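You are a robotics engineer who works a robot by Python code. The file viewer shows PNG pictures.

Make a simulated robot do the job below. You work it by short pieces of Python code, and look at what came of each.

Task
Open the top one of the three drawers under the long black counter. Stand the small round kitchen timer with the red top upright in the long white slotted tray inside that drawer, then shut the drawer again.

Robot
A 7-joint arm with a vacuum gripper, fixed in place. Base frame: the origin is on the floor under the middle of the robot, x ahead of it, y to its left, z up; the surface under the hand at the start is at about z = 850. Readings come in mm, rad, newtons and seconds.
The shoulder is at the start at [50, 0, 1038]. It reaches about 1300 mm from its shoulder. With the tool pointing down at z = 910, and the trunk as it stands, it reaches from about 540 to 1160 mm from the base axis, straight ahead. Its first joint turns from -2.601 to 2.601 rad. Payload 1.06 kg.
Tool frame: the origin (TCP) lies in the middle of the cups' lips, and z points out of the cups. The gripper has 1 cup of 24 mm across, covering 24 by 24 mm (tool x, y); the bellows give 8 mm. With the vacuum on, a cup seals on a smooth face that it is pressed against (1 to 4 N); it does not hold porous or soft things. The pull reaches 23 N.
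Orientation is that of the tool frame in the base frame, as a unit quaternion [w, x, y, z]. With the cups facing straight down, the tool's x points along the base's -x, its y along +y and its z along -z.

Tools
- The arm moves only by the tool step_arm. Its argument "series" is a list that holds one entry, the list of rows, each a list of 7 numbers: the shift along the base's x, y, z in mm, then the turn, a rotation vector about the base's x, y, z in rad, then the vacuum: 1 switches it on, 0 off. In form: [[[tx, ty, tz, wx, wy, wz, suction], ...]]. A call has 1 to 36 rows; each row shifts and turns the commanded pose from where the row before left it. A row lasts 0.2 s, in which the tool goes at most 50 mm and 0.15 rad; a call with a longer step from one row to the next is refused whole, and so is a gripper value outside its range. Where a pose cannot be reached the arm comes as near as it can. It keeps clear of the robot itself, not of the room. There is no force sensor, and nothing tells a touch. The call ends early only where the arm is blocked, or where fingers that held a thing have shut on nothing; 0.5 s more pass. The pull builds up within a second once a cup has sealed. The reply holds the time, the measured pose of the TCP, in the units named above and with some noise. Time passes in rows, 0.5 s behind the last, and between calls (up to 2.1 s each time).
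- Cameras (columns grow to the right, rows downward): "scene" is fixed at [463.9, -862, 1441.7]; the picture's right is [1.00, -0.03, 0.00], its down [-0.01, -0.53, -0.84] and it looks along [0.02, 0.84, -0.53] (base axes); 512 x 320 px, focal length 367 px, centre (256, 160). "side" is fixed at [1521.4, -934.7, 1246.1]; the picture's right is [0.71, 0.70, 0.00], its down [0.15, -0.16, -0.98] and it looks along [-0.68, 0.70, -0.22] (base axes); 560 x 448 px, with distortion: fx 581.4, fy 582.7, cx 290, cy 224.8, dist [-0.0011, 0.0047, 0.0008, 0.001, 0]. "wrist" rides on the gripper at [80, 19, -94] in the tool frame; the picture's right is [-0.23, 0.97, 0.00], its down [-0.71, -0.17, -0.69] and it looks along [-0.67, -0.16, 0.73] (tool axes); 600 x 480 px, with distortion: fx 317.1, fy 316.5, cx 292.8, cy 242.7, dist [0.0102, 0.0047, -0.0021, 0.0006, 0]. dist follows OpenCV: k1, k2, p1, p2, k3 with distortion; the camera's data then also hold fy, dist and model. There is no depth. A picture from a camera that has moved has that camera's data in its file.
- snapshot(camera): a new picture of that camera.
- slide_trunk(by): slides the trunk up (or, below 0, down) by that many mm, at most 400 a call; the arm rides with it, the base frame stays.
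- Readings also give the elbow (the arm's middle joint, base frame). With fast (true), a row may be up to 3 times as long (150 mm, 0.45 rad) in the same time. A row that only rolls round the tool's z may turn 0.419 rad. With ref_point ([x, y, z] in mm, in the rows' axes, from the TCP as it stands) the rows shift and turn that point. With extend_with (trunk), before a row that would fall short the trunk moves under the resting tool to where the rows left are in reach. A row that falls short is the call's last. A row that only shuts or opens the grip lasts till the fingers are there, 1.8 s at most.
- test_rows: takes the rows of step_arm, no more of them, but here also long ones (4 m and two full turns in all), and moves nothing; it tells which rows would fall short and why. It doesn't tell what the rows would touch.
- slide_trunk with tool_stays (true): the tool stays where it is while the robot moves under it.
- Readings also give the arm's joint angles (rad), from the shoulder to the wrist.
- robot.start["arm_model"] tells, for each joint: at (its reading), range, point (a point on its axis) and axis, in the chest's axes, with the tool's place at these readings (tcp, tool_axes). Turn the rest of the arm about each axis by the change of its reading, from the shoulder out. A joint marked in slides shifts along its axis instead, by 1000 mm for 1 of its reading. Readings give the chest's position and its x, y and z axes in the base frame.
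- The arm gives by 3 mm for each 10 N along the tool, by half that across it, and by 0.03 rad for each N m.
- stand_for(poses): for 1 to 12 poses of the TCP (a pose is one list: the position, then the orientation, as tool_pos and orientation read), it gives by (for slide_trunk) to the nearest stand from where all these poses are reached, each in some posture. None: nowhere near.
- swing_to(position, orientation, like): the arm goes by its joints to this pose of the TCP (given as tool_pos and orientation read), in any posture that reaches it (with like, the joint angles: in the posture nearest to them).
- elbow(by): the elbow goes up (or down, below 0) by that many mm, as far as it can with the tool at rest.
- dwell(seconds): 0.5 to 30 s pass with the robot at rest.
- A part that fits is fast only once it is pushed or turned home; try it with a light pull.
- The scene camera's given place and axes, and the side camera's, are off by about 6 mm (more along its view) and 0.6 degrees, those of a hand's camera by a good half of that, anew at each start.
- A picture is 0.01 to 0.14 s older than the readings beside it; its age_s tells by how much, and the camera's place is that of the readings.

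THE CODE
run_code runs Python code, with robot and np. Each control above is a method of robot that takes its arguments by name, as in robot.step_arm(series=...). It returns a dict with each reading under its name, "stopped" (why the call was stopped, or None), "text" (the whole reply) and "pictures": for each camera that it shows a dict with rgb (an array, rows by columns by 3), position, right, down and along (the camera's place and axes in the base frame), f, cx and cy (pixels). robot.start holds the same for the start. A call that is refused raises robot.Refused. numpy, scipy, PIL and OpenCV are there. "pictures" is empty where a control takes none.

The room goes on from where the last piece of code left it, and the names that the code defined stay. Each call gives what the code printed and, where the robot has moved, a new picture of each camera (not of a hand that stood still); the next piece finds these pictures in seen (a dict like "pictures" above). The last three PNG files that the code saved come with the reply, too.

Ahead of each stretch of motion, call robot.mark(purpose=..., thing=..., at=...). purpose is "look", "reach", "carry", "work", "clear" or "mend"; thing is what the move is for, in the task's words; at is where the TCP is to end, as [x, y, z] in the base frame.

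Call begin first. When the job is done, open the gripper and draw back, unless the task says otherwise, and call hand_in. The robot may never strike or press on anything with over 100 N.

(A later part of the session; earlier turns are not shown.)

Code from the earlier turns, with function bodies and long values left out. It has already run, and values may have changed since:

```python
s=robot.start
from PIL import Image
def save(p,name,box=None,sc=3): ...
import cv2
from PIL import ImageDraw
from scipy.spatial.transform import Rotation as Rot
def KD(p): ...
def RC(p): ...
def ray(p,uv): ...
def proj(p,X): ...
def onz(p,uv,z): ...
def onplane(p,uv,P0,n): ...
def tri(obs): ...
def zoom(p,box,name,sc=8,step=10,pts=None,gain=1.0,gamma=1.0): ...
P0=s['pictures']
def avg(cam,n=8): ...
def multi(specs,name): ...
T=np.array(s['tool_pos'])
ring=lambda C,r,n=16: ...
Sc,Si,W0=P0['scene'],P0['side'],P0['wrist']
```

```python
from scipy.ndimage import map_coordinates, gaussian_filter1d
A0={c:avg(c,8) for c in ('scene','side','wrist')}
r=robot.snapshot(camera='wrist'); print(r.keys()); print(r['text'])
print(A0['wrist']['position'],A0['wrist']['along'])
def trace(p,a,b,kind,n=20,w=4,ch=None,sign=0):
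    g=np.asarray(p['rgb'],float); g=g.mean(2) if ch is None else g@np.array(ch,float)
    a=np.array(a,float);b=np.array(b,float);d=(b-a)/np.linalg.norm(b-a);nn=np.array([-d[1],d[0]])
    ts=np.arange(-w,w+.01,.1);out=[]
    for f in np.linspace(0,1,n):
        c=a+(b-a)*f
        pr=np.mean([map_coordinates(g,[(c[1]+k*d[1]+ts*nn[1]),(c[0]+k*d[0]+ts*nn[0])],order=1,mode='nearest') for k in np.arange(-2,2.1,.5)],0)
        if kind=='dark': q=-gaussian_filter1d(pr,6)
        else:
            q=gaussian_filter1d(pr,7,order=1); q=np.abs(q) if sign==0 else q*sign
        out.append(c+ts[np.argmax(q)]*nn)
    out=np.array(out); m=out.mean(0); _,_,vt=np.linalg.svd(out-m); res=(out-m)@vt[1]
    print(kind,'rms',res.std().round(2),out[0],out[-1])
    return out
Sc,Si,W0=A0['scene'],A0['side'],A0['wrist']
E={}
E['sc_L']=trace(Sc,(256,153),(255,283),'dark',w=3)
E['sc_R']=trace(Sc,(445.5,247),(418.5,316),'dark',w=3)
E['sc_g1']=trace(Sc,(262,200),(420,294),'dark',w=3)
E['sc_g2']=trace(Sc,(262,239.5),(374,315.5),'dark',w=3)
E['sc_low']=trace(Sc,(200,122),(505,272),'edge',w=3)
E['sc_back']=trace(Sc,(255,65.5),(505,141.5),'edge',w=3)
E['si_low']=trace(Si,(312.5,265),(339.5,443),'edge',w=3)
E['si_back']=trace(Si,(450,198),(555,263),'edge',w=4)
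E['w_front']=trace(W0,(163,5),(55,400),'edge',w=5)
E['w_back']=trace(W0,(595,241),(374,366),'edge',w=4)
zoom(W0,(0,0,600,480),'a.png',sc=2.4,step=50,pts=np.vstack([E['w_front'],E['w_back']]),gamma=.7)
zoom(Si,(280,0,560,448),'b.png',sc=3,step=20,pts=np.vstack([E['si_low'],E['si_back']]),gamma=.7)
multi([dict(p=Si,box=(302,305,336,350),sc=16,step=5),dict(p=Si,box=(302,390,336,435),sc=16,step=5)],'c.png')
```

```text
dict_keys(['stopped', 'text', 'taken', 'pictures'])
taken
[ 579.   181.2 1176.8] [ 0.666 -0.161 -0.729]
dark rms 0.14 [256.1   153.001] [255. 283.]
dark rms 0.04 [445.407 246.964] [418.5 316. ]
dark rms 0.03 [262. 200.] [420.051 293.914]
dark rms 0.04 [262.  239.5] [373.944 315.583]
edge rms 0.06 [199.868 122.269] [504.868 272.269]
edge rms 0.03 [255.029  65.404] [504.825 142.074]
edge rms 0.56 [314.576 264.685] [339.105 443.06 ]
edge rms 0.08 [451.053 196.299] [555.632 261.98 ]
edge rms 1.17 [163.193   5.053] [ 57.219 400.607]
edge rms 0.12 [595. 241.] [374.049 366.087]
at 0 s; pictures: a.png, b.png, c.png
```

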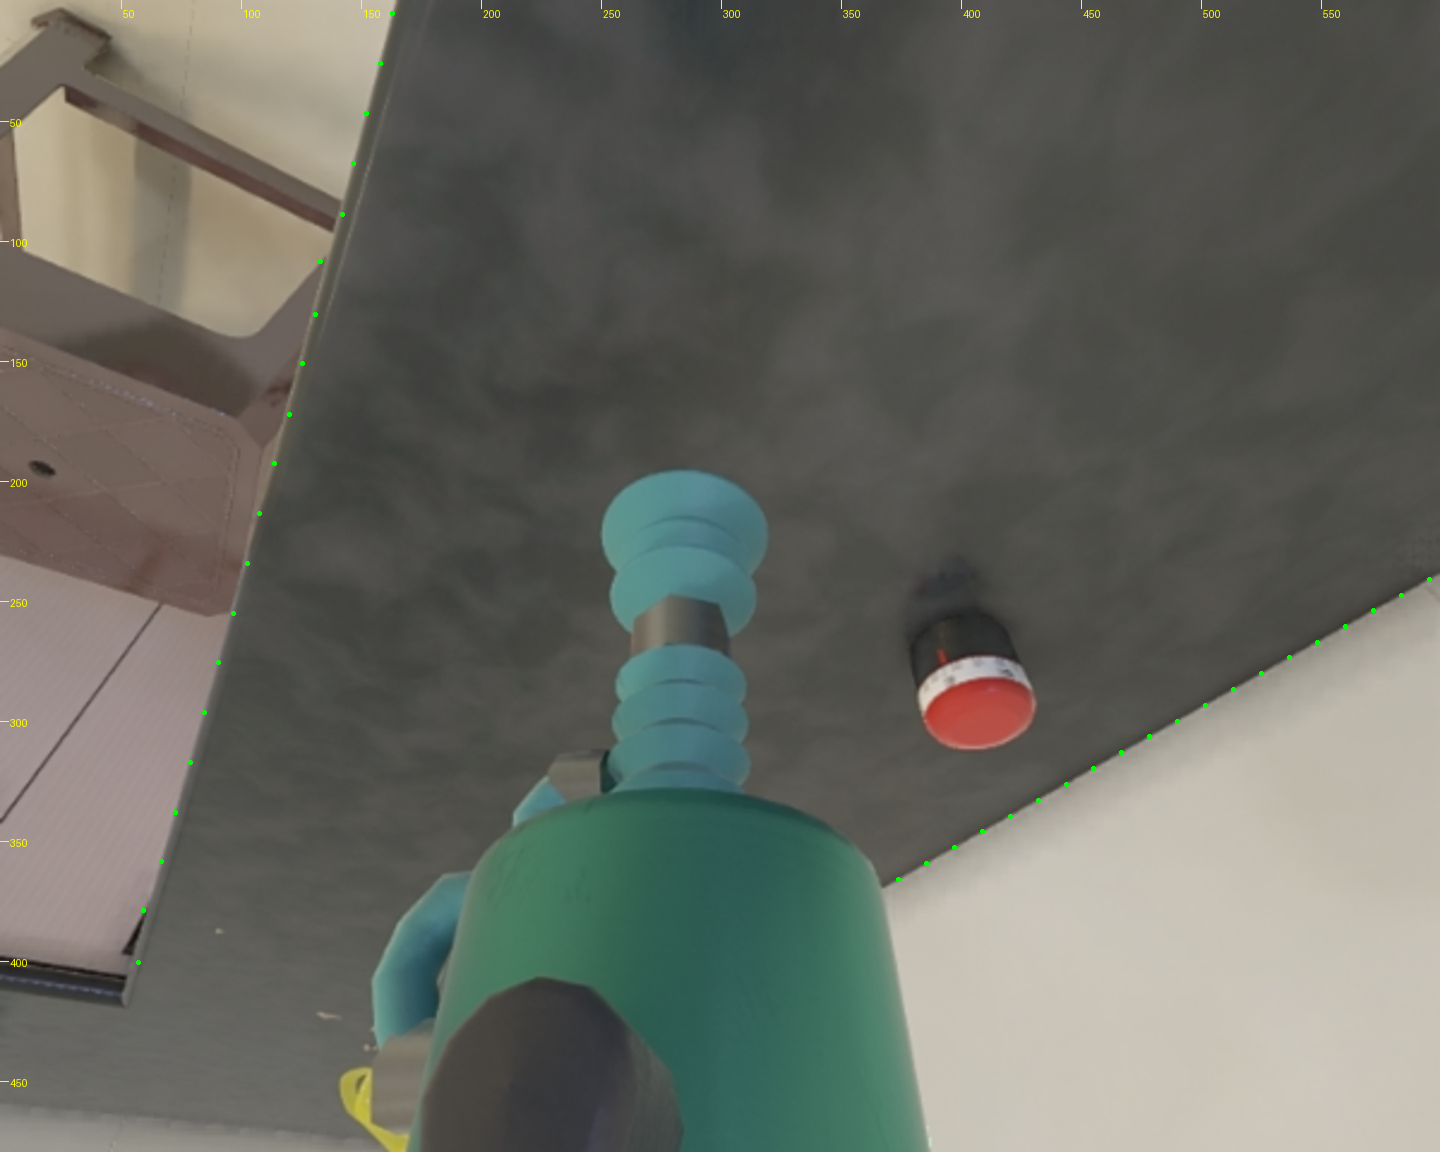

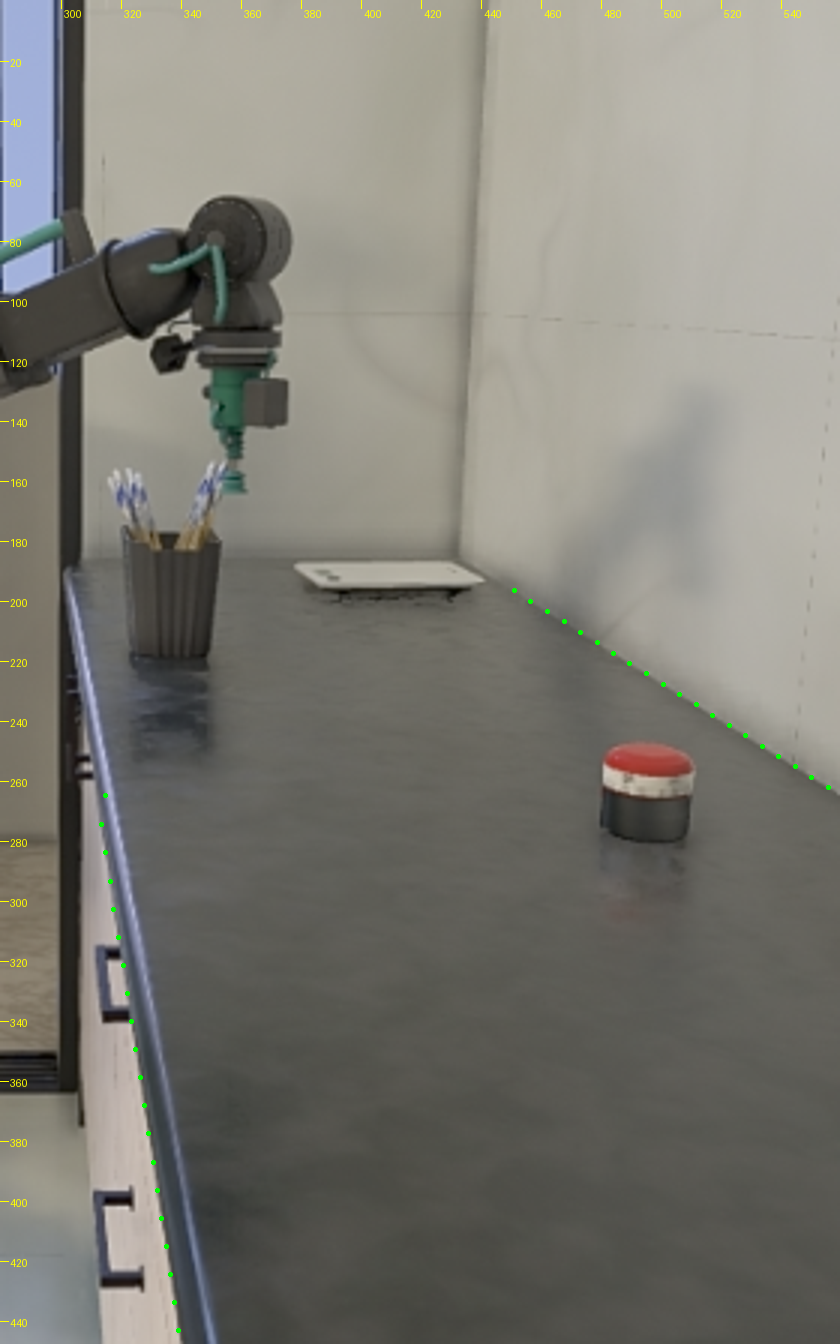

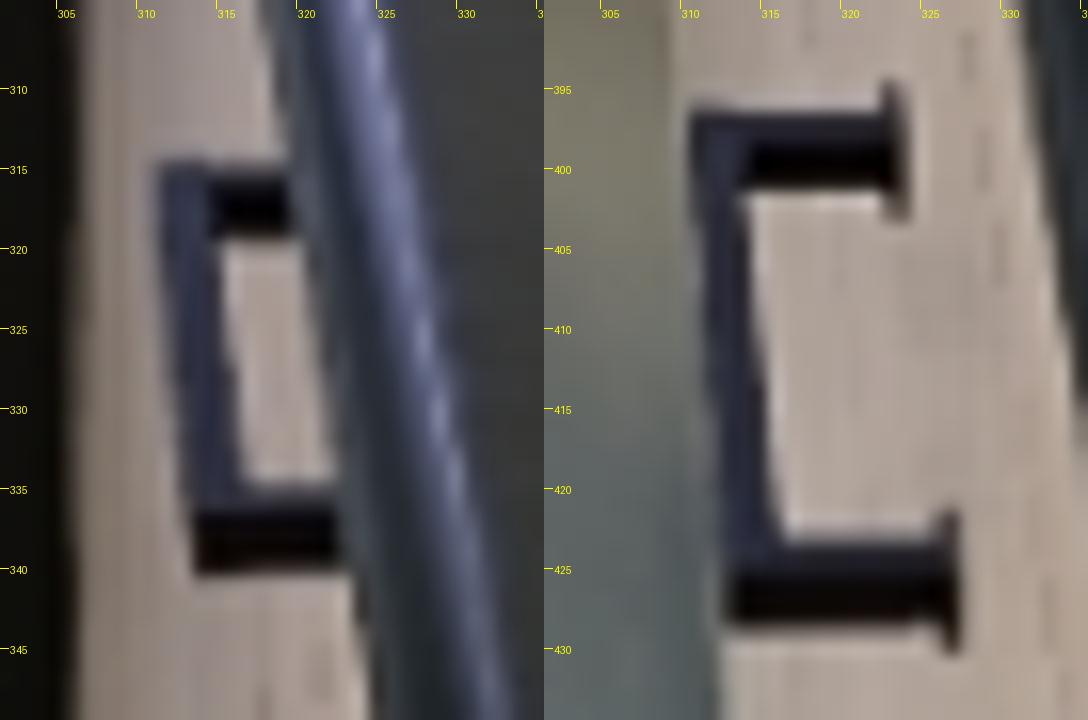

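```python
from scipy.optimize import least_squares
def corr(p,d):
    q=dict(p);R=RC(p)
    q['position']=np.array(p['position'])+R.T@d[:3]
    R2=Rot.from_rotvec(d[3:]*1e-3).as_matrix()@R
    q['right'],q['down'],q['along']=R2
    return q
par=dict(yaw=-45.3,nF=500,uL=220,uR=835,z1=625,z2=413,nE=475,zC=850,th=30,nB=1045,uh=520,hw=60,hd=28,zh1=730,dz=212,
         tx=978,ty=256,tr=30,tz1=898,tz0=885,cr=12.5)
prior=dict(zC=(850,5),th=(30,8),cr=(12.5,1))
cams={c:np.zeros(6) for c in('scene','side','wrist')}
csig={'scene':np.array([4,4,8,7,7,7.]),'side':np.array([4,4,8,7,7,7.]),'wrist':np.array([2.5,2.5,5,4,4,4.])}
Z=np.array([0,0,1.])
def UN(v):
    a=np.radians(v['yaw']);return np.array([np.cos(a),np.sin(a),0]),np.array([-np.sin(a),np.cos(a),0])
def Wd(v,u,n,z):
    U,N=UN(v);return U*u+N*n+Z*z
obs={}
def res_one(o,v,cs):
    cam,p,kind,pts,fn,sg=o; q=corr(p,cs[cam]); pts=np.atleast_2d(np.array(pts,float))
    if kind=='pt': return (proj(q,fn(v))-pts).ravel()/sg
    K,D=KD(q); nrm=cv2.undistortPoints(pts[:,None],K,D)[:,0]; h=np.c_[nrm,np.ones(len(nrm))]; R=RC(q)
    if kind=='line':
        A,dv=fn(v); l=R@np.cross(A-q['position'],dv); return h@l/np.hypot(l[0],l[1])*q['f']/sg
    if kind=='circ':
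        C,ax,r=fn(v); C=R@(C-q['position']); ax=R@ax
        def F(h): X=h*((C@ax)/(h@ax))[:,None]; return np.linalg.norm(X-C,axis=1)-r
        f0=F(h);e=1e-5;g=np.hypot(F(h+[e,0,0])-f0,F(h+[0,e,0])-f0)/e
        return f0/g*q['f']/sg
def solve(show=None):
    keys=list(par)
    def unpack(x): return dict(zip(keys,x[18:])),{c:x[6*i:6*i+6] for i,c in enumerate(cams)}
    def f(x):
        v,cs=unpack(x)
        rs=[res_one(o,v,cs) for o in obs.values()]
        r=np.concatenate(rs); r=np.sign(r)*np.sqrt(8*(np.sqrt(1+r*r/4)-1))
        return np.concatenate([r]+[cs[c]/csig[c] for c in cams]+[[(v[k]-m)/s_ for k,(m,s_) in prior.items()]])
    x0=np.r_[np.concatenate(list(cams.values())),[par[k] for k in keys]]
    so=least_squares(f,x0,diff_step=None,jac=lambda x:np.array([(f(x+1e-3*e)-f(x-1e-3*e))/2e-3 for e in np.eye(len(x))]).T,max_nfev=25)
    v,cs=unpack(so.x);par.update(v);cams.update(cs)
    sd=np.sqrt(np.diag(np.linalg.pinv(so.jac.T@so.jac)))
    print(' '.join(f'{k}={v[k]:.1f}±{sd[18+i]:.1f}' for i,k in enumerate(keys)))
    for c in cams: print(c,cams[c].round(1))
    print({k:round(float(np.sqrt(np.mean(res_one(o,v,cs)**2))*o[5]),2) for k,o in obs.items()})
CC=lambda c,p:corr(p,cams[c])
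lu=lambda n,z:(lambda v:(Wd(v,0,n(v),z(v)),UN(v)[0]))
obs['scL']=('scene',Sc,'line',E['sc_L'],lambda v:(Wd(v,v['uL'],v['nF'],0),Z),1.0)
obs['scR']=('scene',Sc,'line',E['sc_R'],lambda v:(Wd(v,v['uR'],v['nF'],0),Z),.5)
obs['scg1']=('scene',Sc,'line',E['sc_g1'],lu(lambda v:v['nF'],lambda v:v['z1']),.5)
obs['scg2']=('scene',Sc,'line',E['sc_g2'],lu(lambda v:v['nF'],lambda v:v['z2']),.5)
obs['sclow']=('scene',Sc,'line',E['sc_low'],lu(lambda v:v['nE'],lambda v:v['zC']-v['th']),.5)
obs['silow']=('side',Si,'line',E['si_low'][2:],lu(lambda v:v['nE'],lambda v:v['zC']-v['th']),1.2)
obs['wfront']=('wrist',W0,'line',E['w_front'][[0,1,2,3,12,13,14,15,16,17]],lu(lambda v:v['nE'],lambda v:v['zC']-8),1.2)
for k,c,p in(('sc_back','scene',Sc),('si_back','side',Si),('w_back','wrist',W0)): obs[k]=(c,p,'line',E[k],lu(lambda v:v['nB'],lambda v:v['zC']),1.2)
hp=lambda i,sgn,out:(lambda v:Wd(v,v['uh']+sgn*v['hw'],v['nF']-(v['hd'] if out else 1.5),v['zh1']-i*v['dz']))
for nm,c,p,uv,fn in [('a','scene',Sc,(310.8,202.8),hp(0,-1,1)),('b','scene',Sc,(344,221.3),hp(0,1,1)),('c','scene',Sc,(305.7,252),hp(1,-1,1)),('d','scene',Sc,(335,271.7),hp(1,1,1)),
  ('e','scene',Sc,(315.6,199.3),hp(0,-1,0)),('f','scene',Sc,(349,217),hp(0,1,0)),('g','scene',Sc,(309.8,248.3),hp(1,-1,0)),('h','scene',Sc,(339.6,267.3),hp(1,1,0)),
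  ('i','side',Si,(313.2,317.2),hp(0,-1,1)),('j','side',Si,(315.2,337.7),hp(0,1,1)),('k','side',Si,(312.3,399),hp(1,-1,1)),('l','side',Si,(314.7,425.8),hp(1,1,1)),
  ('m','side',Si,(323.3,399),hp(1,-1,0)),('n','side',Si,(326.9,425.8),hp(1,1,0))]:
    obs['h'+nm]=(c,p,'pt',uv,fn,.6)
T0=np.array(s['tool_pos'])
obs['cup_sc0']=('scene',Sc,'pt',(314.3,76.0),lambda v:T0,.5)
obs['cup_si0']=('side',Si,'pt',(357.0,163.6),lambda v:T0,.6)
def tracec(p,C,ax,r,sel,w=3,ch=None,sign=0,n=48):
    g=np.asarray(p['rgb'],float); g=g.mean(2) if ch is None else g@np.array(ch,float)
    tow=np.array(p['position'])-C; e1=tow-ax*(tow@ax);e1/=np.linalg.norm(e1);e2=np.cross(ax,e1)
    out=[];ts=np.arange(-w,w+.01,.1);c0=proj(p,C)
    for a in np.radians(sel):
        f=lambda a:proj(p,C+r*(np.cos(a)*e1+np.sin(a)*e2))
        c=f(a);d=f(a+.01)-f(a-.01);d/=np.linalg.norm(d);nn=np.array([-d[1],d[0]]);nn*=np.sign(nn@(c-c0))
        pr=np.mean([map_coordinates(g,[(c[1]+k*d[1]+ts*nn[1]),(c[0]+k*d[0]+ts*nn[0])],order=1) for k in(-1,0,1)],0)
        q=gaussian_filter1d(pr,6,order=1);q=np.abs(q) if sign==0 else q*sign
        out.append(c+ts[np.argmax(q)]*nn)
    return np.array(out)
def trace_ell(p,c0,a,b,angs,ch,sign,w=4):
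    g=np.asarray(p['rgb'],float)@np.array(ch,float);ts=np.arange(-w,w+.01,.1);out=[]
    for t in np.radians(angs):
        c=np.array(c0)+[a*np.cos(t),b*np.sin(t)];nn=np.array([np.cos(t)/a,np.sin(t)/b]);nn/=np.linalg.norm(nn)
        pr=map_coordinates(g,[c[1]+ts*nn[1],c[0]+ts*nn[0]],order=1)
        out.append(c+ts[np.argmax(sign*gaussian_filter1d(pr,7,order=1))]*nn)
    return np.array(out)
lip=trace_ell(W0,(284.7,222),34.5,27,np.linspace(155,385,24),(0,.5,.5),-1)
obs['lip']=('wrist',W0,'circ',lip,lambda v:(T0+Z*.5,Z,v['cr']),2.0)
obs['t_sc']=('scene',Sc,'pt',(398,118.3),lambda v:np.array([v['tx'],v['ty'],v['tz1']]),.7)
obs['t_si']=('side',Si,'pt',(495.7,254.3),lambda v:np.array([v['tx'],v['ty'],v['tz1']]),.7)
obs['t_w']=('wrist',W0,'pt',(407.5,296),lambda v:np.array([v['tx'],v['ty'],v['tz1']]),1.)
prior.update(tr=(30,5),tz0=(885,20))
solve()
```

```text
yaw=-45.0±0.1 nF=497.2±2.2 uL=199.7±3.4 uR=830.9±2.9 z1=607.4±2.9 z2=413.5±4.1 nE=472.5±1.9 zC=852.6±3.7 th=26.5±3.9 nB=1048.6±6.8 uh=515.5±2.4 hw=58.8±0.7 hd=27.5±1.0 zh1=735.3±2.3 dz=210.3±1.5 tx=974.2±2.1 ty=255.1±1.8 tr=30.0±5.0 tz1=899.6±1.8 tz0=885.0±20.0 cr=12.7±0.3
scene [ 0.2  0.5  1.8 -2.2 -0.1  7.4]
side [-3.9  0.1 -2.2  0.5  3.  -4.8]
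wrist [ 2.3  1.4  8.6  2.9 -3.2  2. ]
{'scL': 0.17, 'scR': 0.05, 'scg1': 0.03, 'scg2': 0.04, 'sclow': 0.06, 'silow': 0.11, 'wfront': 0.3, 'sc_back': 0.08, 'si_back': 0.09, 'w_back': 0.15, 'ha': 0.26, 'hb': 0.04, 'hc': 0.35, 'hd': 0.11, 'he': 0.11, 'hf': 0.09, 'hg': 0.14, 'hh': 0.23, 'hi': 0.28, 'hj': 0.09, 'hk': 0.2, 'hl': 0.24, 'hm': 0.11, 'hn': 0.2, 'cup_sc0': 0.04, 'cup_si0': 0.18, 'lip': 0.17, 't_sc': 0.23, 't_si': 0.05, 't_w': 0.15}
at 0 s; pictures: none, as the robot has not moved
```

```python
def add_timer(tag,c,p,sg=1.0,w=2.5):
    q=CC(c,p);v=par
    a=tracec(q,np.array([v['tx'],v['ty'],v['tz1']]),Z,v['tr'],np.linspace(-70,70,11),w=w,ch=(0,.5,.5),sign=1)
    b=tracec(q,np.array([v['tx'],v['ty'],v['tz0']]),Z,v['tr'],np.linspace(-70,70,11),w=w,ch=(0,.5,.5),sign=-1)
    obs['tA'+tag]=(c,p,'circ',a,lambda v:(np.array([v['tx'],v['ty'],v['tz1']]),Z,v['tr']),sg)
    obs['tB'+tag]=(c,p,'circ',b,lambda v:(np.array([v['tx'],v['ty'],v['tz0']]),Z,v['tr']),sg)
    return np.vstack([a,b])
par['tr']=32;par['tz0']=884
v=par
tp=lambda c,p:np.vstack([proj(CC(c,p),ring(np.array([v['tx'],v['ty'],z]),r,24)) for z,r in((v['tz1'],v['tr']),(v['tz0'],v['tr']),(v['zC'],30),(910,22))])
multi([dict(p=Sc,box=(380,105,415,142),sc=13,pts=tp('scene',Sc),gamma=.7),dict(p=Si,box=(475,240,517,286),sc=11,gamma=.7,pts=tp('side',Si)),dict(p=W0,box=(372,245,437,320),sc=8,gamma=.7,pts=tp('wrist',W0))],'a.png')
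U,N=UN(par)
def q2R(q): return Rot.from_quat([q[1],q[2],q[3],q[0]])
def R2q(R): q=R.as_quat(); return [float(q[3]),float(q[0]),float(q[1]),float(q[2])]
R0=q2R(s['orientation'])
am=s['arm_model']
def fk(j,chest=np.array(s['chest position'])):
    Tm=np.eye(4);pts=[]
    for i in range(7):
        ax=np.array(am['axis'][i]);ax/=np.linalg.norm(ax);pt=np.array(am['point'][i]);d=j[i]-am['at'][i];M=np.eye(4)
        if am['slides'][i]: M[:3,3]=ax*d*1000
        else: M[:3,:3]=Rot.from_rotvec(ax*d).as_matrix();M[:3,3]=pt-M[:3,:3]@pt
        Tm=Tm@M;pts.append(Tm[:3,:3]@pt+Tm[:3,3]+chest)
    return Tm[:3,:3]@np.array(am['tcp'])+Tm[:3,3]+chest,Rot.from_matrix(Tm[:3,:3]@np.array(am['tool_axes']).T),np.array(pts)
def ik(P,R,j0,chest=np.array(s['chest position'])):
    def f(j):
        p,r,_=fk(j,chest);return np.r_[(p-P)/200,(r*R.inv()).as_rotvec(),j[2]-j[3]]
    return least_squares(f,j0).x
Rf=Rot.from_rotvec(U*np.pi/2)*R0
print(Rf.as_matrix().T)
j=np.array(s['joint angles'])
for f in np.linspace(0,1,6):
    j=ik(T0+(Wd(par,515,430,780)-T0)*f,Rot.from_rotvec(U*np.pi/2*f)*R0,j);print(j)
for n in(497,400,300,200,100):
    j=ik(Wd(par,515,n,780),Rf,j);print(n,j)
```

```text
[[-0.501  0.5   -0.707]
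 [-0.5    0.499  0.708]
 [ 0.707  0.708 -0.   ]]
[-0.259  1.933  0.096  0.096 -0.    -1.933  0.259]
[-0.131  1.857  0.058  0.058  0.189 -1.604  0.161]
[ 0.014  1.721  0.029  0.029  0.455 -1.283 -0.047]
[ 0.162  1.527  0.015  0.015  0.859 -1.05  -0.423]
[ 0.291  1.308  0.023  0.023  1.357 -1.029 -0.908]
[ 0.388  1.113  0.05   0.05   1.754 -1.217 -1.276]
497 [ 0.275  1.134  0.063  0.063  1.803 -1.113 -1.276]
400 [ 0.442  1.104  0.045  0.045  1.73  -1.266 -1.276]
300 [ 0.638  1.084  0.034  0.034  1.64  -1.441 -1.276]
200 [ 0.845  1.08   0.032  0.032  1.542 -1.624 -1.276]
100 [ 1.047  1.094  0.039  0.039  1.448 -1.804 -1.276]
at 0 s; pictures: a.png
```

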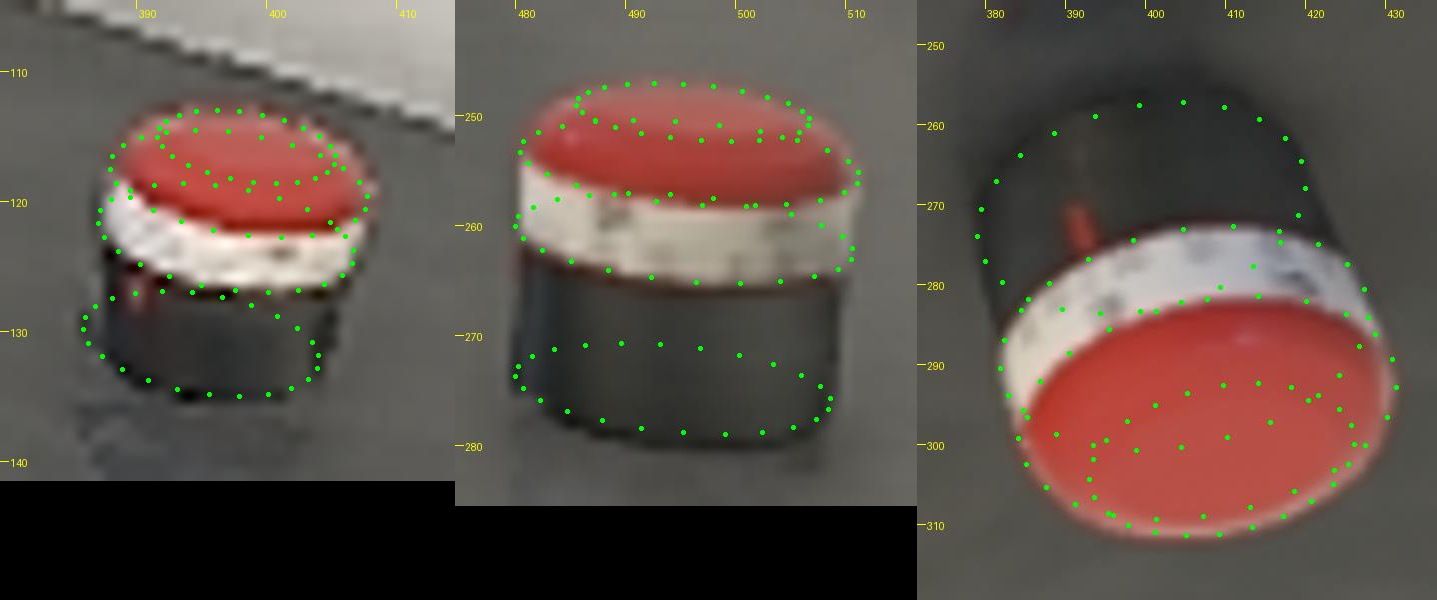

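```python
for k in('t_sc','t_si','t_w'): o=list(obs[k]);o[5]=1.5;obs[k]=tuple(o)
add_timer('sc','scene',Sc,1.2,1.5);add_timer('si','side',Si,1.2,2);add_timer('w0','wrist',W0,1.2)
solve()
U,N=UN(par)
def loc(X): X=np.array(X);return np.array([X@U,X@N,X[...,2]]).T
def W(u,n,z): return U*u+N*n+Z*z
Rf=Rot.from_rotvec(U*np.pi/2)*R0
cmdP=T0.copy();cmdR=R0;last=s
from math import comb
def ease(n,ramp=3):
    v=np.minimum(1,np.minimum(np.arange(1,n+1),np.arange(n,0,-1))/(ramp+.5));return np.cumsum(v)/v.sum()
def bez(ctrl,R1,n,rf=(0,1),ramp=3,P=None,R=None):
    P=cmdP if P is None else P;R=cmdR if R is None else R
    c=np.array([P]+list(ctrl));m=len(c)-1;t=np.linspace(0,1,400)
    B=sum(comb(m,i)*((1-t)**(m-i)*t**i)[:,None]*c[i] for i in range(m+1))
    L=np.r_[0,np.cumsum(np.linalg.norm(np.diff(B,axis=0),axis=1))];L/=L[-1]
    rv=(R1*R.inv()).as_rotvec();out=[]
    for f in ease(n,ramp):
        g=np.clip((f-rf[0])/(rf[1]-rf[0]),0,1)
        out.append((np.array([np.interp(f,L,B[:,k]) for k in range(3)]),Rot.from_rotvec(rv*g)*R))
    return out
def rows_of(path,vac):
    P,R=cmdP,cmdR;rows=[]
    for i,(p,r) in enumerate(path):
        rows.append([float(x) for x in np.r_[p-P,(r*R.inv()).as_rotvec()]]+[int(vac[i] if hasattr(vac,'__len__') else vac)]);P,R=p,r
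    return rows
def check(path,vac=0):
    j=np.array(last['joint angles']);rows=rows_of(path,vac)
    for (p,r),row in zip(path,rows):
        j=ik(p,r,j,np.array(last['chest position']))
        print(loc(p).round(0),'wrist',loc(p-193*r.apply(Z)).round(0),'cam',loc(p+r.apply([80,19,-94])).round(0),j.round(2),round(np.linalg.norm(row[:3]),1),round(np.linalg.norm(row[3:6]),3))
    print(robot.test_rows(series=[rows])['text'])
def go(path,vac):
    global cmdP,cmdR,last
    last=robot.step_arm(series=[rows_of(path,vac)]);cmdP,cmdR=path[-1]
    print(last['text']);print('stopped',last['stopped'],'local',loc(last['tool_pos']),'err',loc(np.array(last['tool_pos'])-cmdP),(q2R(last['orientation'])*cmdR.inv()).as_rotvec())
    return last
path=bez([W(440,440,1010),W(515,385,790),W(515,445,778)],Rf,16,rf=(0,.95))
check(path)
```

```text
yaw=-45.0±0.1 nF=497.1±2.2 uL=199.7±3.3 uR=830.7±2.8 z1=607.4±2.9 z2=413.5±4.1 nE=472.3±1.9 zC=851.9±3.5 th=25.7±3.7 nB=1050.0±6.3 uh=515.4±2.3 hw=58.8±0.7 hd=27.5±1.0 zh1=735.3±2.3 dz=210.3±1.5 tx=974.1±1.8 ty=255.2±1.4 tr=31.0±0.9 tz1=899.3±1.6 tz0=884.1±1.6 cr=12.7±0.3
scene [ 0.3  0.5  2.2 -2.2  0.   7.3]
side [-4.1  0.3 -1.9  0.3  3.  -4.5]
wrist [ 2.3  1.4  8.5  3.2 -3.3  2.1]
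{'scL': 0.17, 'scR': 0.05, 'scg1': 0.03, 'scg2': 0.04, 'sclow': 0.06, 'silow': 0.11, 'wfront': 0.3, 'sc_back': 0.12, 'si_back': 0.1, 'w_back': 0.14, 'ha': 0.26, 'hb': 0.04, 'hc': 0.35, 'hd': 0.12, 'he': 0.11, 'hf': 0.09, 'hg': 0.14, 'hh': 0.23, 'hi': 0.27, 'hj': 0.1, 'hk': 0.19, 'hl': 0.23, 'hm': 0.11, 'hn': 0.21, 'cup_sc0': 0.07, 'cup_si0': 0.24, 'lip': 0.17, 't_sc': 0.24, 't_si': 0.14, 't_w': 0.08, 'tAsc': 0.21, 'tBsc': 0.13, 'tAsi': 0.15, 'tBsi': 0.12, 'tAw0': 0.2, 'tBw0': 0.15}
[ 356.  573. 1078.] wrist [ 356.  566. 1271.] cam [ 286.  527. 1171.] [-0.24  1.93  0.09  0.09  0.02 -1.9   0.25] 8.7 0.035
[ 364.  560. 1070.] wrist [ 364.  540. 1262.] cam [ 294.  507. 1159.] [-0.21  1.93  0.08  0.08  0.06 -1.84  0.23] 17.3 0.07
[ 377.  541. 1057.] wrist [ 377.  501. 1246.] cam [ 307.  480. 1140.] [-0.15  1.92  0.07  0.07  0.13 -1.75  0.19] 26.0 0.106
[ 391.  521. 1040.] wrist [ 391.  458. 1222.] cam [ 321.  450. 1114.] [-0.09  1.89  0.05  0.05  0.21 -1.63  0.13] 30.3 0.123
[ 405.  503. 1020.] wrist [ 405.  418. 1193.] cam [ 335.  423. 1085.] [-0.02  1.86  0.04  0.04  0.31 -1.52  0.05] 30.3 0.123
[419. 486. 999.] wrist [ 419.  380. 1160.] cam [ 349.  398. 1054.] [ 0.05  1.81  0.02  0.02  0.43 -1.41 -0.04] 30.3 0.123
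[432. 471. 976.] wrist [ 432.  346. 1123.] cam [ 362.  377. 1020.] [ 0.12  1.74  0.02  0.02  0.56 -1.3  -0.15] 30.3 0.123
[445. 457. 952.] wrist [ 445.  315. 1083.] cam [375. 359. 984.] [ 0.19  1.66  0.01  0.01  0.71 -1.21 -0.29] 30.3 0.123
[457. 445. 927.] wrist [ 457.  288. 1039.] cam [387. 344. 947.] [ 0.25  1.58  0.01  0.01  0.87 -1.14 -0.44] 30.3 0.123
[469. 435. 901.] wrist [469. 266. 993.] cam [399. 332. 908.] [ 0.3   1.48  0.01  0.01  1.06 -1.1  -0.62] 30.3 0.123
[481. 427. 874.] wrist [481. 248. 945.] cam [411. 324. 869.] [ 0.34  1.39  0.01  0.01  1.24 -1.09 -0.8 ] 30.3 0.123
[492. 422. 847.] wrist [492. 235. 895.] cam [422. 320. 828.] [ 0.37  1.29  0.02  0.02  1.42 -1.11 -0.97] 30.3 0.123
[503. 421. 818.] wrist [503. 230. 843.] cam [433. 322. 788.] [ 0.39  1.21  0.03  0.03  1.59 -1.16 -1.13] 30.3 0.123
[511. 427. 794.] wrist [511. 234. 799.] cam [441. 332. 753.] [ 0.39  1.14  0.04  0.04  1.72 -1.2  -1.24] 25.9 0.106
[514. 437. 781.] wrist [514. 244. 781.] cam [444. 343. 738.] [ 0.37  1.12  0.05  0.05  1.76 -1.2  -1.27] 17.1 0.023
[515. 445. 778.] wrist [515. 252. 778.] cam [445. 351. 735.] [ 0.36  1.11  0.05  0.05  1.77 -1.19 -1.28] 8.6 0.0
every row is in reach
at 0 s; pictures: scene, wrist, side
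```

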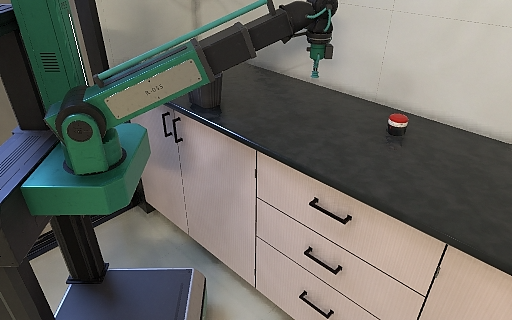

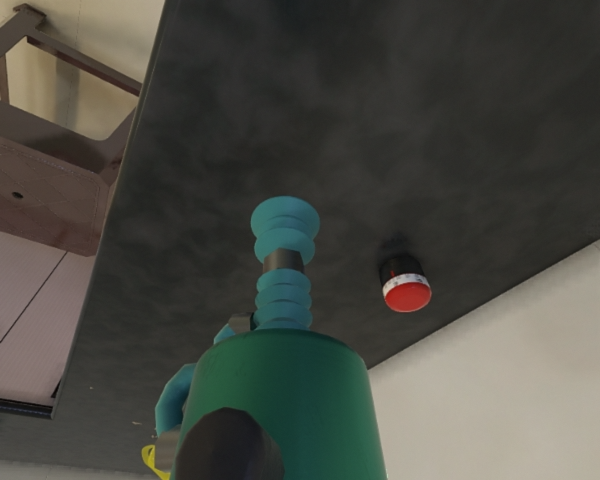

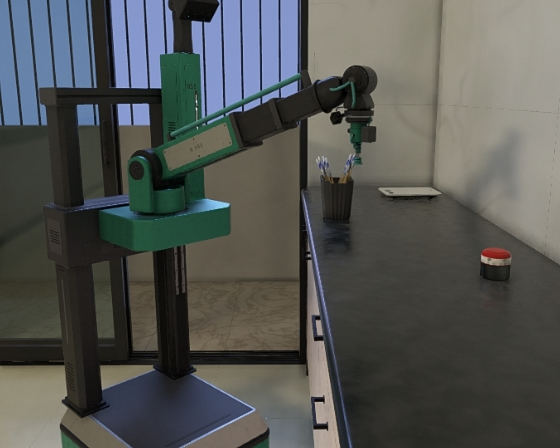

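```python
cS,cI=CC('scene',Sc),CC('side',Si)
for a,b in[((22,187),(99,211)),((106,186),(133,222)),((108,214),(133,251)),((147,129),(230,205)),((193,269),(255,409))]:
    X,e=tri([(cS,a),(cI,b)]);print(X,loc(X),np.round(e,1))
robot.mark(purpose='reach',thing='top drawer',at=W(515,501,778).tolist())
go(path,0)
```

```text
[ -83.816 -129.795  907.267] [  32.398 -151.071  907.267] [0.3 0.3]
[ 118.642 -133.216  907.168] [178.083 -10.441 907.168] [2.6 2.6]
[ 105.997 -133.178  820.978] [169.108 -19.348 820.978] [0.7 0.7]
[147.757 181.589 907.938] [-23.746 232.901 907.938] [5. 5.]
[234.986 191.122 249.304] [ 31.246 301.28  249.304] [2.8 2.8]
t: 3.7
tool_pos: [679.1, -48.3, 779.7]
orientation: [0.5, 0.001, 0.708, 0.498]
joint angles: [0.358, 1.114, 0.056, 0.049, 1.768, -1.185, -1.281]
elbow: [457.7, -150.8, 822.8]
joints allow a turn about the tool's z of: [4.189, -1.745]
trunk travel left (down, up): [-533.0, 177.0]
chest position: [0.3, 0.4, 1036.6]
chest axes: [[1.0, 0.0, 0.0001], [0.0, 1.0, 0.0], [-0.0001, 0.0, 1.0]]
stopped None local [514.688 445.652 779.7  ] err [-0.312  0.652  1.7  ] [-0.003  0.001 -0.004]
at 4 s; pictures: scene, wrist, side
```

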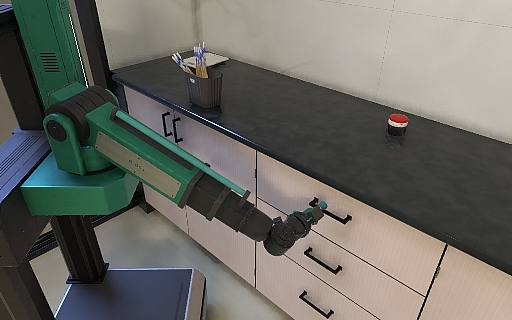

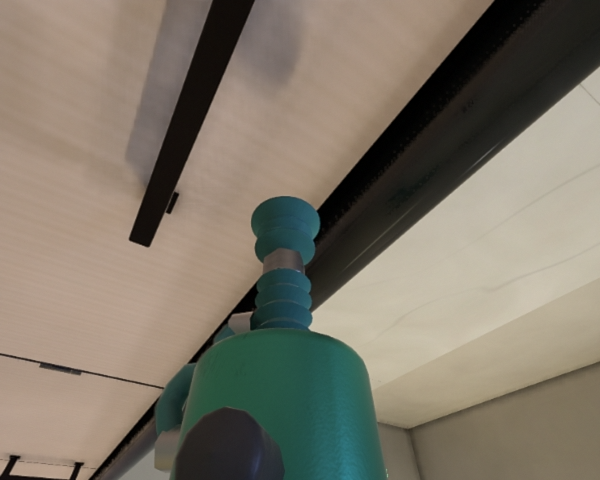

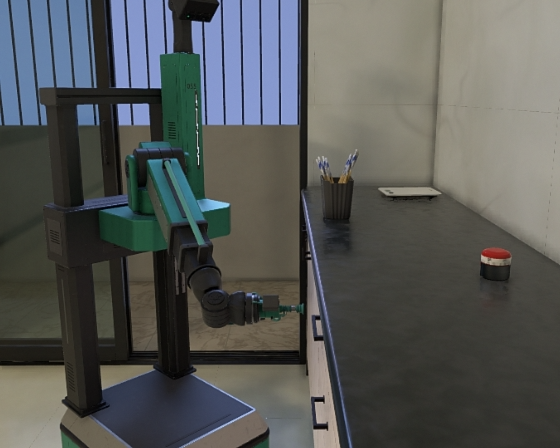

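```python
A1={c:avg(c,5) for c in ('scene','side','wrist')};T1=np.array(last['tool_pos'])
v=par
ringn=lambda C,r,n=16:np.array([C+r*(np.cos(a)*U+np.sin(a)*Z) for a in np.linspace(0,2*np.pi,n,endpoint=False)])
multi([dict(p=A1['scene'],box=(300,190,340,230),sc=16,step=5,pts=proj(CC('scene',A1['scene']),ringn(T1,12.5))),dict(p=A1['side'],box=(275,290,325,335),sc=14,step=5,gamma=.6,pts=proj(CC('side',A1['side']),ringn(T1,12.5)))],'a.png')
pts=[W(v['uh']+v['hw']+a,v['nF']-v['hd']-4.5,v['zh1']+b) for a in(4.5,-20,-50,-80) for b in(-4.5,4.5)]+[W(v['uh']+v['hw']+a,v['nF'],v['zh1']+b) for a in(-8,8) for b in(-8,8)]+[W(v['uR'],v['nF'],z) for z in range(640,820,20)]+[W(u,v['nE'],z) for u in range(450,700,30) for z in(v['zC']-8,v['zC']-v['th'])]
zoom(A1['wrist'],(0,0,600,480),'b.png',sc=2.4,step=50,pts=proj(CC('wrist',A1['wrist']),pts),gamma=.6)
```

```text
at 4 s; pictures: a.png, b.png
```

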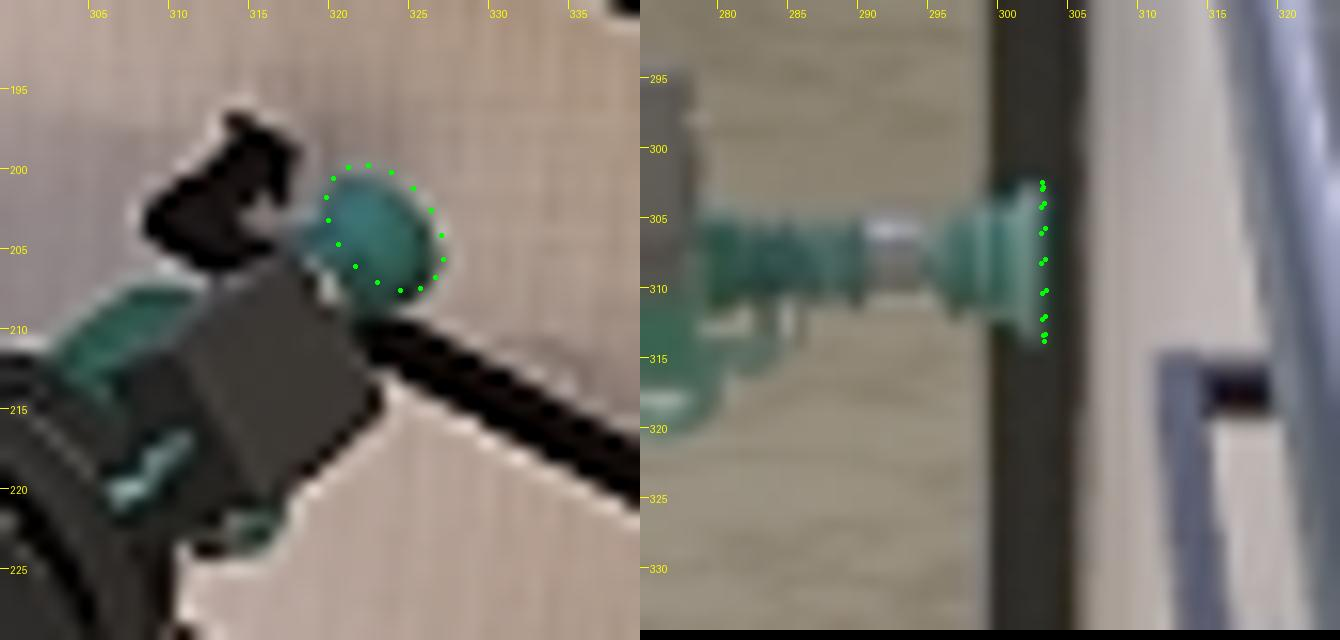

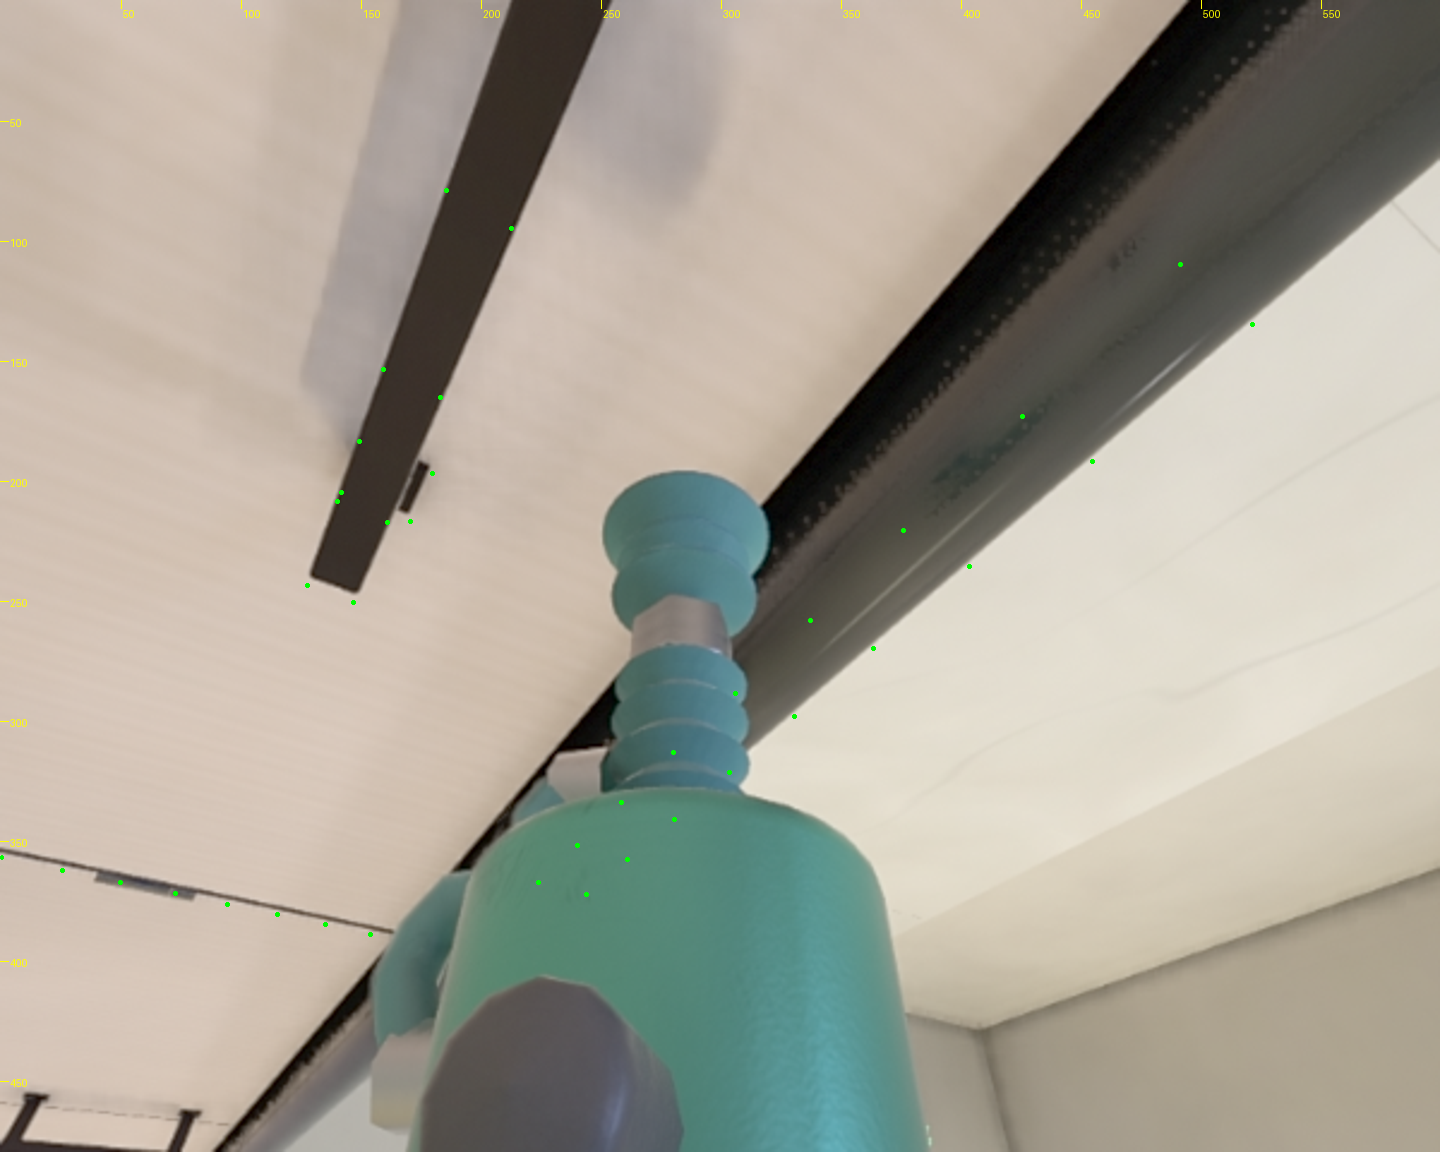

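```python
W1=A1['wrist']
obs['cup_sc1']=('scene',A1['scene'],'pt',(323.2,204.0),lambda v:T1,.6)
obs['cup_si1']=('side',A1['side'],'pt',(303.2,308.2),lambda v:T1,.4)
obs['w1R']=('wrist',W1,'line',np.vstack([trace(W1,(3,353.7),(33,360.2),'dark',n=4,w=3),trace(W1,(88,372),(158,387),'dark',n=6,w=3)]),lambda v:(Wd(v,v['uR'],v['nF'],0),Z),1.5)
obs['w1h']=('wrist',W1,'pt',(138.7,242.9),lambda v:Wd(v,v['uh']+v['hw']+4.5,v['nF']-v['hd']-4.5,v['zh1']),1.5)
obs['w1r']=('wrist',W1,'pt',(174,203.3),lambda v:Wd(v,v['uh']+v['hw'],v['nF']-1,v['zh1']+7.5),1.5)
par['nE2']=par['nE'];prior['nE2']=(472,3)
o=list(obs['sclow']);o[4]=lu(lambda v:v['nE2'],lambda v:v['zC']-v['th']);obs['sclow']=tuple(o)
solve()
```

```text
dark rms 0.04 [  2.852 354.384] [ 32.915 360.591]
dark rms 0.03 [ 88. 372.] [158.042 386.804]
yaw=-44.9±0.1 nF=498.4±1.5 uL=198.9±2.6 uR=830.2±1.8 z1=606.9±1.4 z2=413.1±2.1 nE=472.2±1.4 zC=852.5±3.3 th=25.3±4.0 nB=1050.3±6.1 uh=514.6±1.4 hw=58.7±0.6 hd=27.9±0.8 zh1=734.8±0.6 dz=210.2±1.2 tx=973.9±1.3 ty=255.6±1.2 tr=31.0±0.9 tz1=900.0±1.1 tz0=884.7±1.2 cr=12.7±0.3 nE2=471.7±2.8
scene [ 0.8  0.6  3.3 -2.7  0.3  8. ]
side [-4.1  0.  -0.7  0.8  2.7 -2.4]
wrist [ 2.2  1.4  7.9  4.  -4.2  2.3]
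{'scL': 0.16, 'scR': 0.05, 'scg1': 0.03, 'scg2': 0.04, 'sclow': 0.06, 'silow': 0.13, 'wfront': 0.31, 'sc_back': 0.15, 'si_back': 0.09, 'w_back': 0.11, 'ha': 0.3, 'hb': 0.06, 'hc': 0.41, 'hd': 0.07, 'he': 0.12, 'hf': 0.14, 'hg': 0.14, 'hh': 0.26, 'hi': 0.15, 'hj': 0.24, 'hk': 0.18, 'hl': 0.22, 'hm': 0.13, 'hn': 0.11, 'cup_sc0': 0.13, 'cup_si0': 0.27, 'lip': 0.19, 't_sc': 0.22, 't_si': 0.13, 't_w': 0.12, 'tAsc': 0.19, 'tBsc': 0.12, 'tAsi': 0.14, 'tBsi': 0.12, 'tAw0': 0.19, 'tBw0': 0.15, 'cup_sc1': 0.23, 'cup_si1': 0.13, 'w1R': 0.05, 'w1h': 0.33, 'w1r': 0.5}
at 4 s; pictures: none, as the robot has not moved
```

```python
U,N=UN(par)
print(loc(cmdP))
u0=loc(cmdP)[0]
robot.mark(purpose='reach',thing='top drawer',at=W(u0,502.5,778).tolist())
go([(W(u0,n,778),Rf) for n in(458,476,490,498,502.5,502.5)],[0,0,0,1,1,1])
p=last['pictures']
multi([dict(p=W1,box=(230,170,340,350),sc=5),dict(p=p['wrist'],box=(230,170,340,350),sc=5)],'a.png')
```

```text
[515.302 444.65  778.   ]
t: 5.0
tool_pos: [717.2, -10.3, 779.7]
orientation: [0.5, 0.0, 0.707, 0.499]
joint angles: [0.269, 1.133, 0.068, 0.061, 1.806, -1.105, -1.281]
elbow: [490.3, -120.2, 819.1]
joints allow a turn about the tool's z of: [4.189, -1.745]
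trunk travel left (down, up): [-533.0, 177.0]
chest position: [-0.5, 0.0, 1038.2]
chest axes: [[1.0, -0.0006, 0.0007], [0.0006, 1.0, 0.0003], [-0.0007, -0.0003, 1.0]]
stopped None local [515.139 499.113 779.7  ] err [-0.163 -3.387  1.7  ] [-0.002 -0.001 -0.002]
Traceback (most recent call last):
  File "code12", line 8, in <module>
    multi([dict(p=W1,box=(230,170,340,350),sc=5),dict(p=p['wrist'],box=(230,170,340,350),sc=5)],'a.png')
                                                        ~^^^^^^^^^
KeyError: 'wrist'
at 5 s; pictures: scene, wrist, side
```

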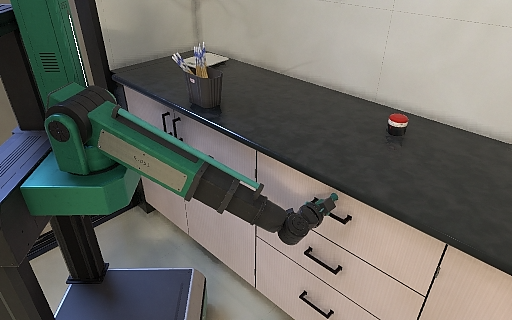

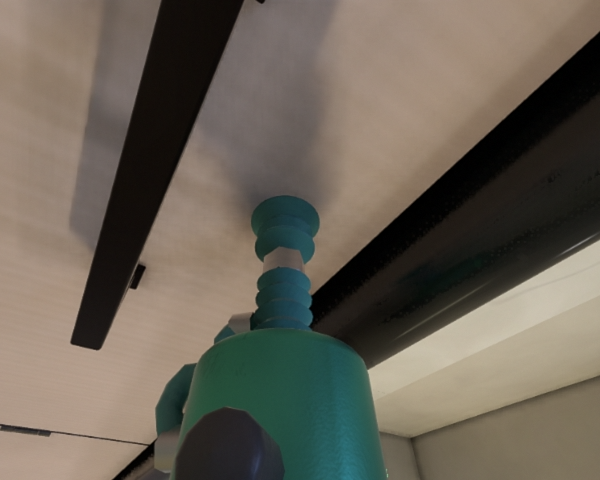

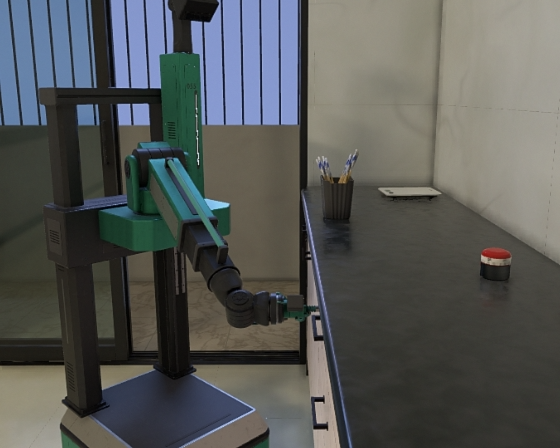

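```python
A2={c:avg(c,3) for c in ('scene','side','wrist')};T2=np.array(last['tool_pos'])
robot.mark(purpose='work',thing='top drawer',at=W(u0,420,778).tolist())
go([(W(u0,n,778),Rf) for n in(501,498,493,486,476,464,450,436,426,420)],1)
```

```text
t: 7.4
tool_pos: [661.1, -67.7, 779.4]
orientation: [0.5, 0.0, 0.707, 0.499]
joint angles: [0.405, 1.107, 0.052, 0.045, 1.747, -1.23, -1.281]
elbow: [445.4, -168.0, 824.1]
joints allow a turn about the tool's z of: [4.189, -1.745]
trunk travel left (down, up): [-533.0, 177.0]
chest position: [-0.4, -0.4, 1037.3]
chest axes: [[1.0, -0.0002, -0.0002], [0.0002, 1.0, 0.0001], [0.0002, -0.0001, 1.0]]
stopped None local [515.943 418.855 779.4  ] err [ 0.641 -1.145  1.4  ] [-0.002 -0.001 -0.002]
at 7 s; pictures: scene, wrist, side
```

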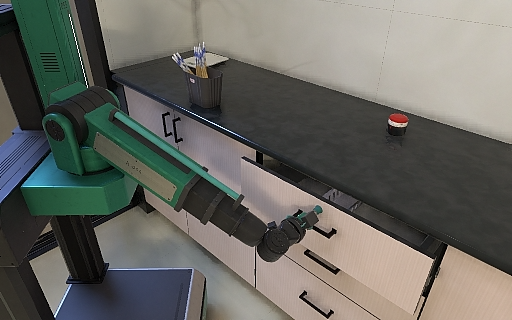

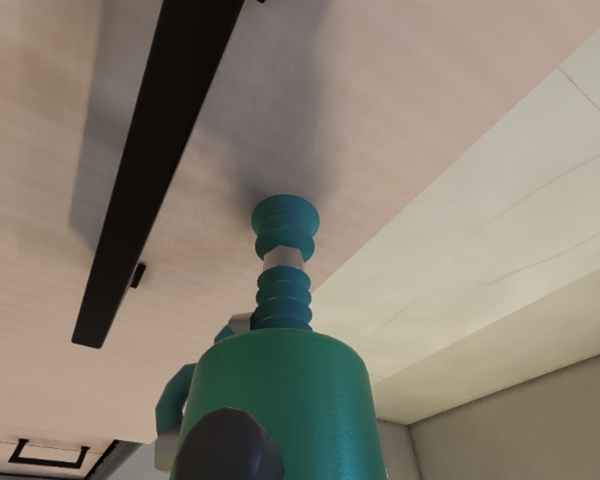

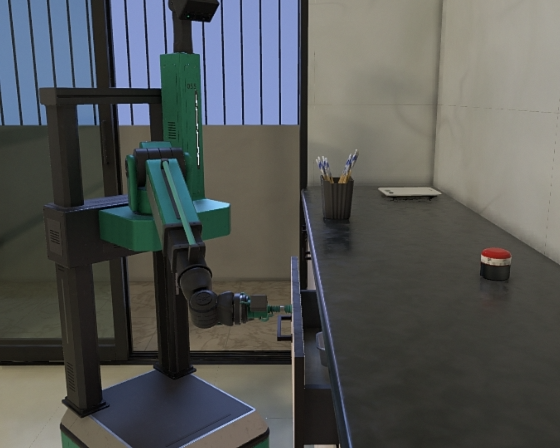

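```python
robot.mark(purpose='work',thing='top drawer',at=W(u0,250,778).tolist())
go(bez([W(u0,250,778)],Rf,12,ramp=3),1)
A3={c:avg(c,6) for c in ('scene','side')};T3=np.array(last['tool_pos'])
zoom(A3['scene'],(190,140,460,320),'a.png',sc=5,gamma=.6)
zoom(A3['side'],(190,260,370,448),'b.png',sc=6,gamma=.6)
```

```text
t: 10.2
tool_pos: [541.4, -187.2, 779.2]
orientation: [0.5, 0.0, 0.708, 0.499]
joint angles: [0.738, 1.077, 0.037, 0.03, 1.592, -1.529, -1.281]
elbow: [341.3, -262.5, 825.6]
joints allow a turn about the tool's z of: [4.189, -1.571]
trunk travel left (down, up): [-533.0, 177.0]
chest position: [-0.5, -0.2, 1037.2]
chest axes: [[1.0, -0.0001, 0.0], [0.0001, 1.0, -0.0001], [0.0, 0.0001, 1.0]]
stopped None local [515.558 249.715 779.2  ] err [ 0.256 -0.285  1.2  ] [-0.003  0.    -0.002]
at 10 s; pictures: scene, wrist, side, a.png, b.png
```

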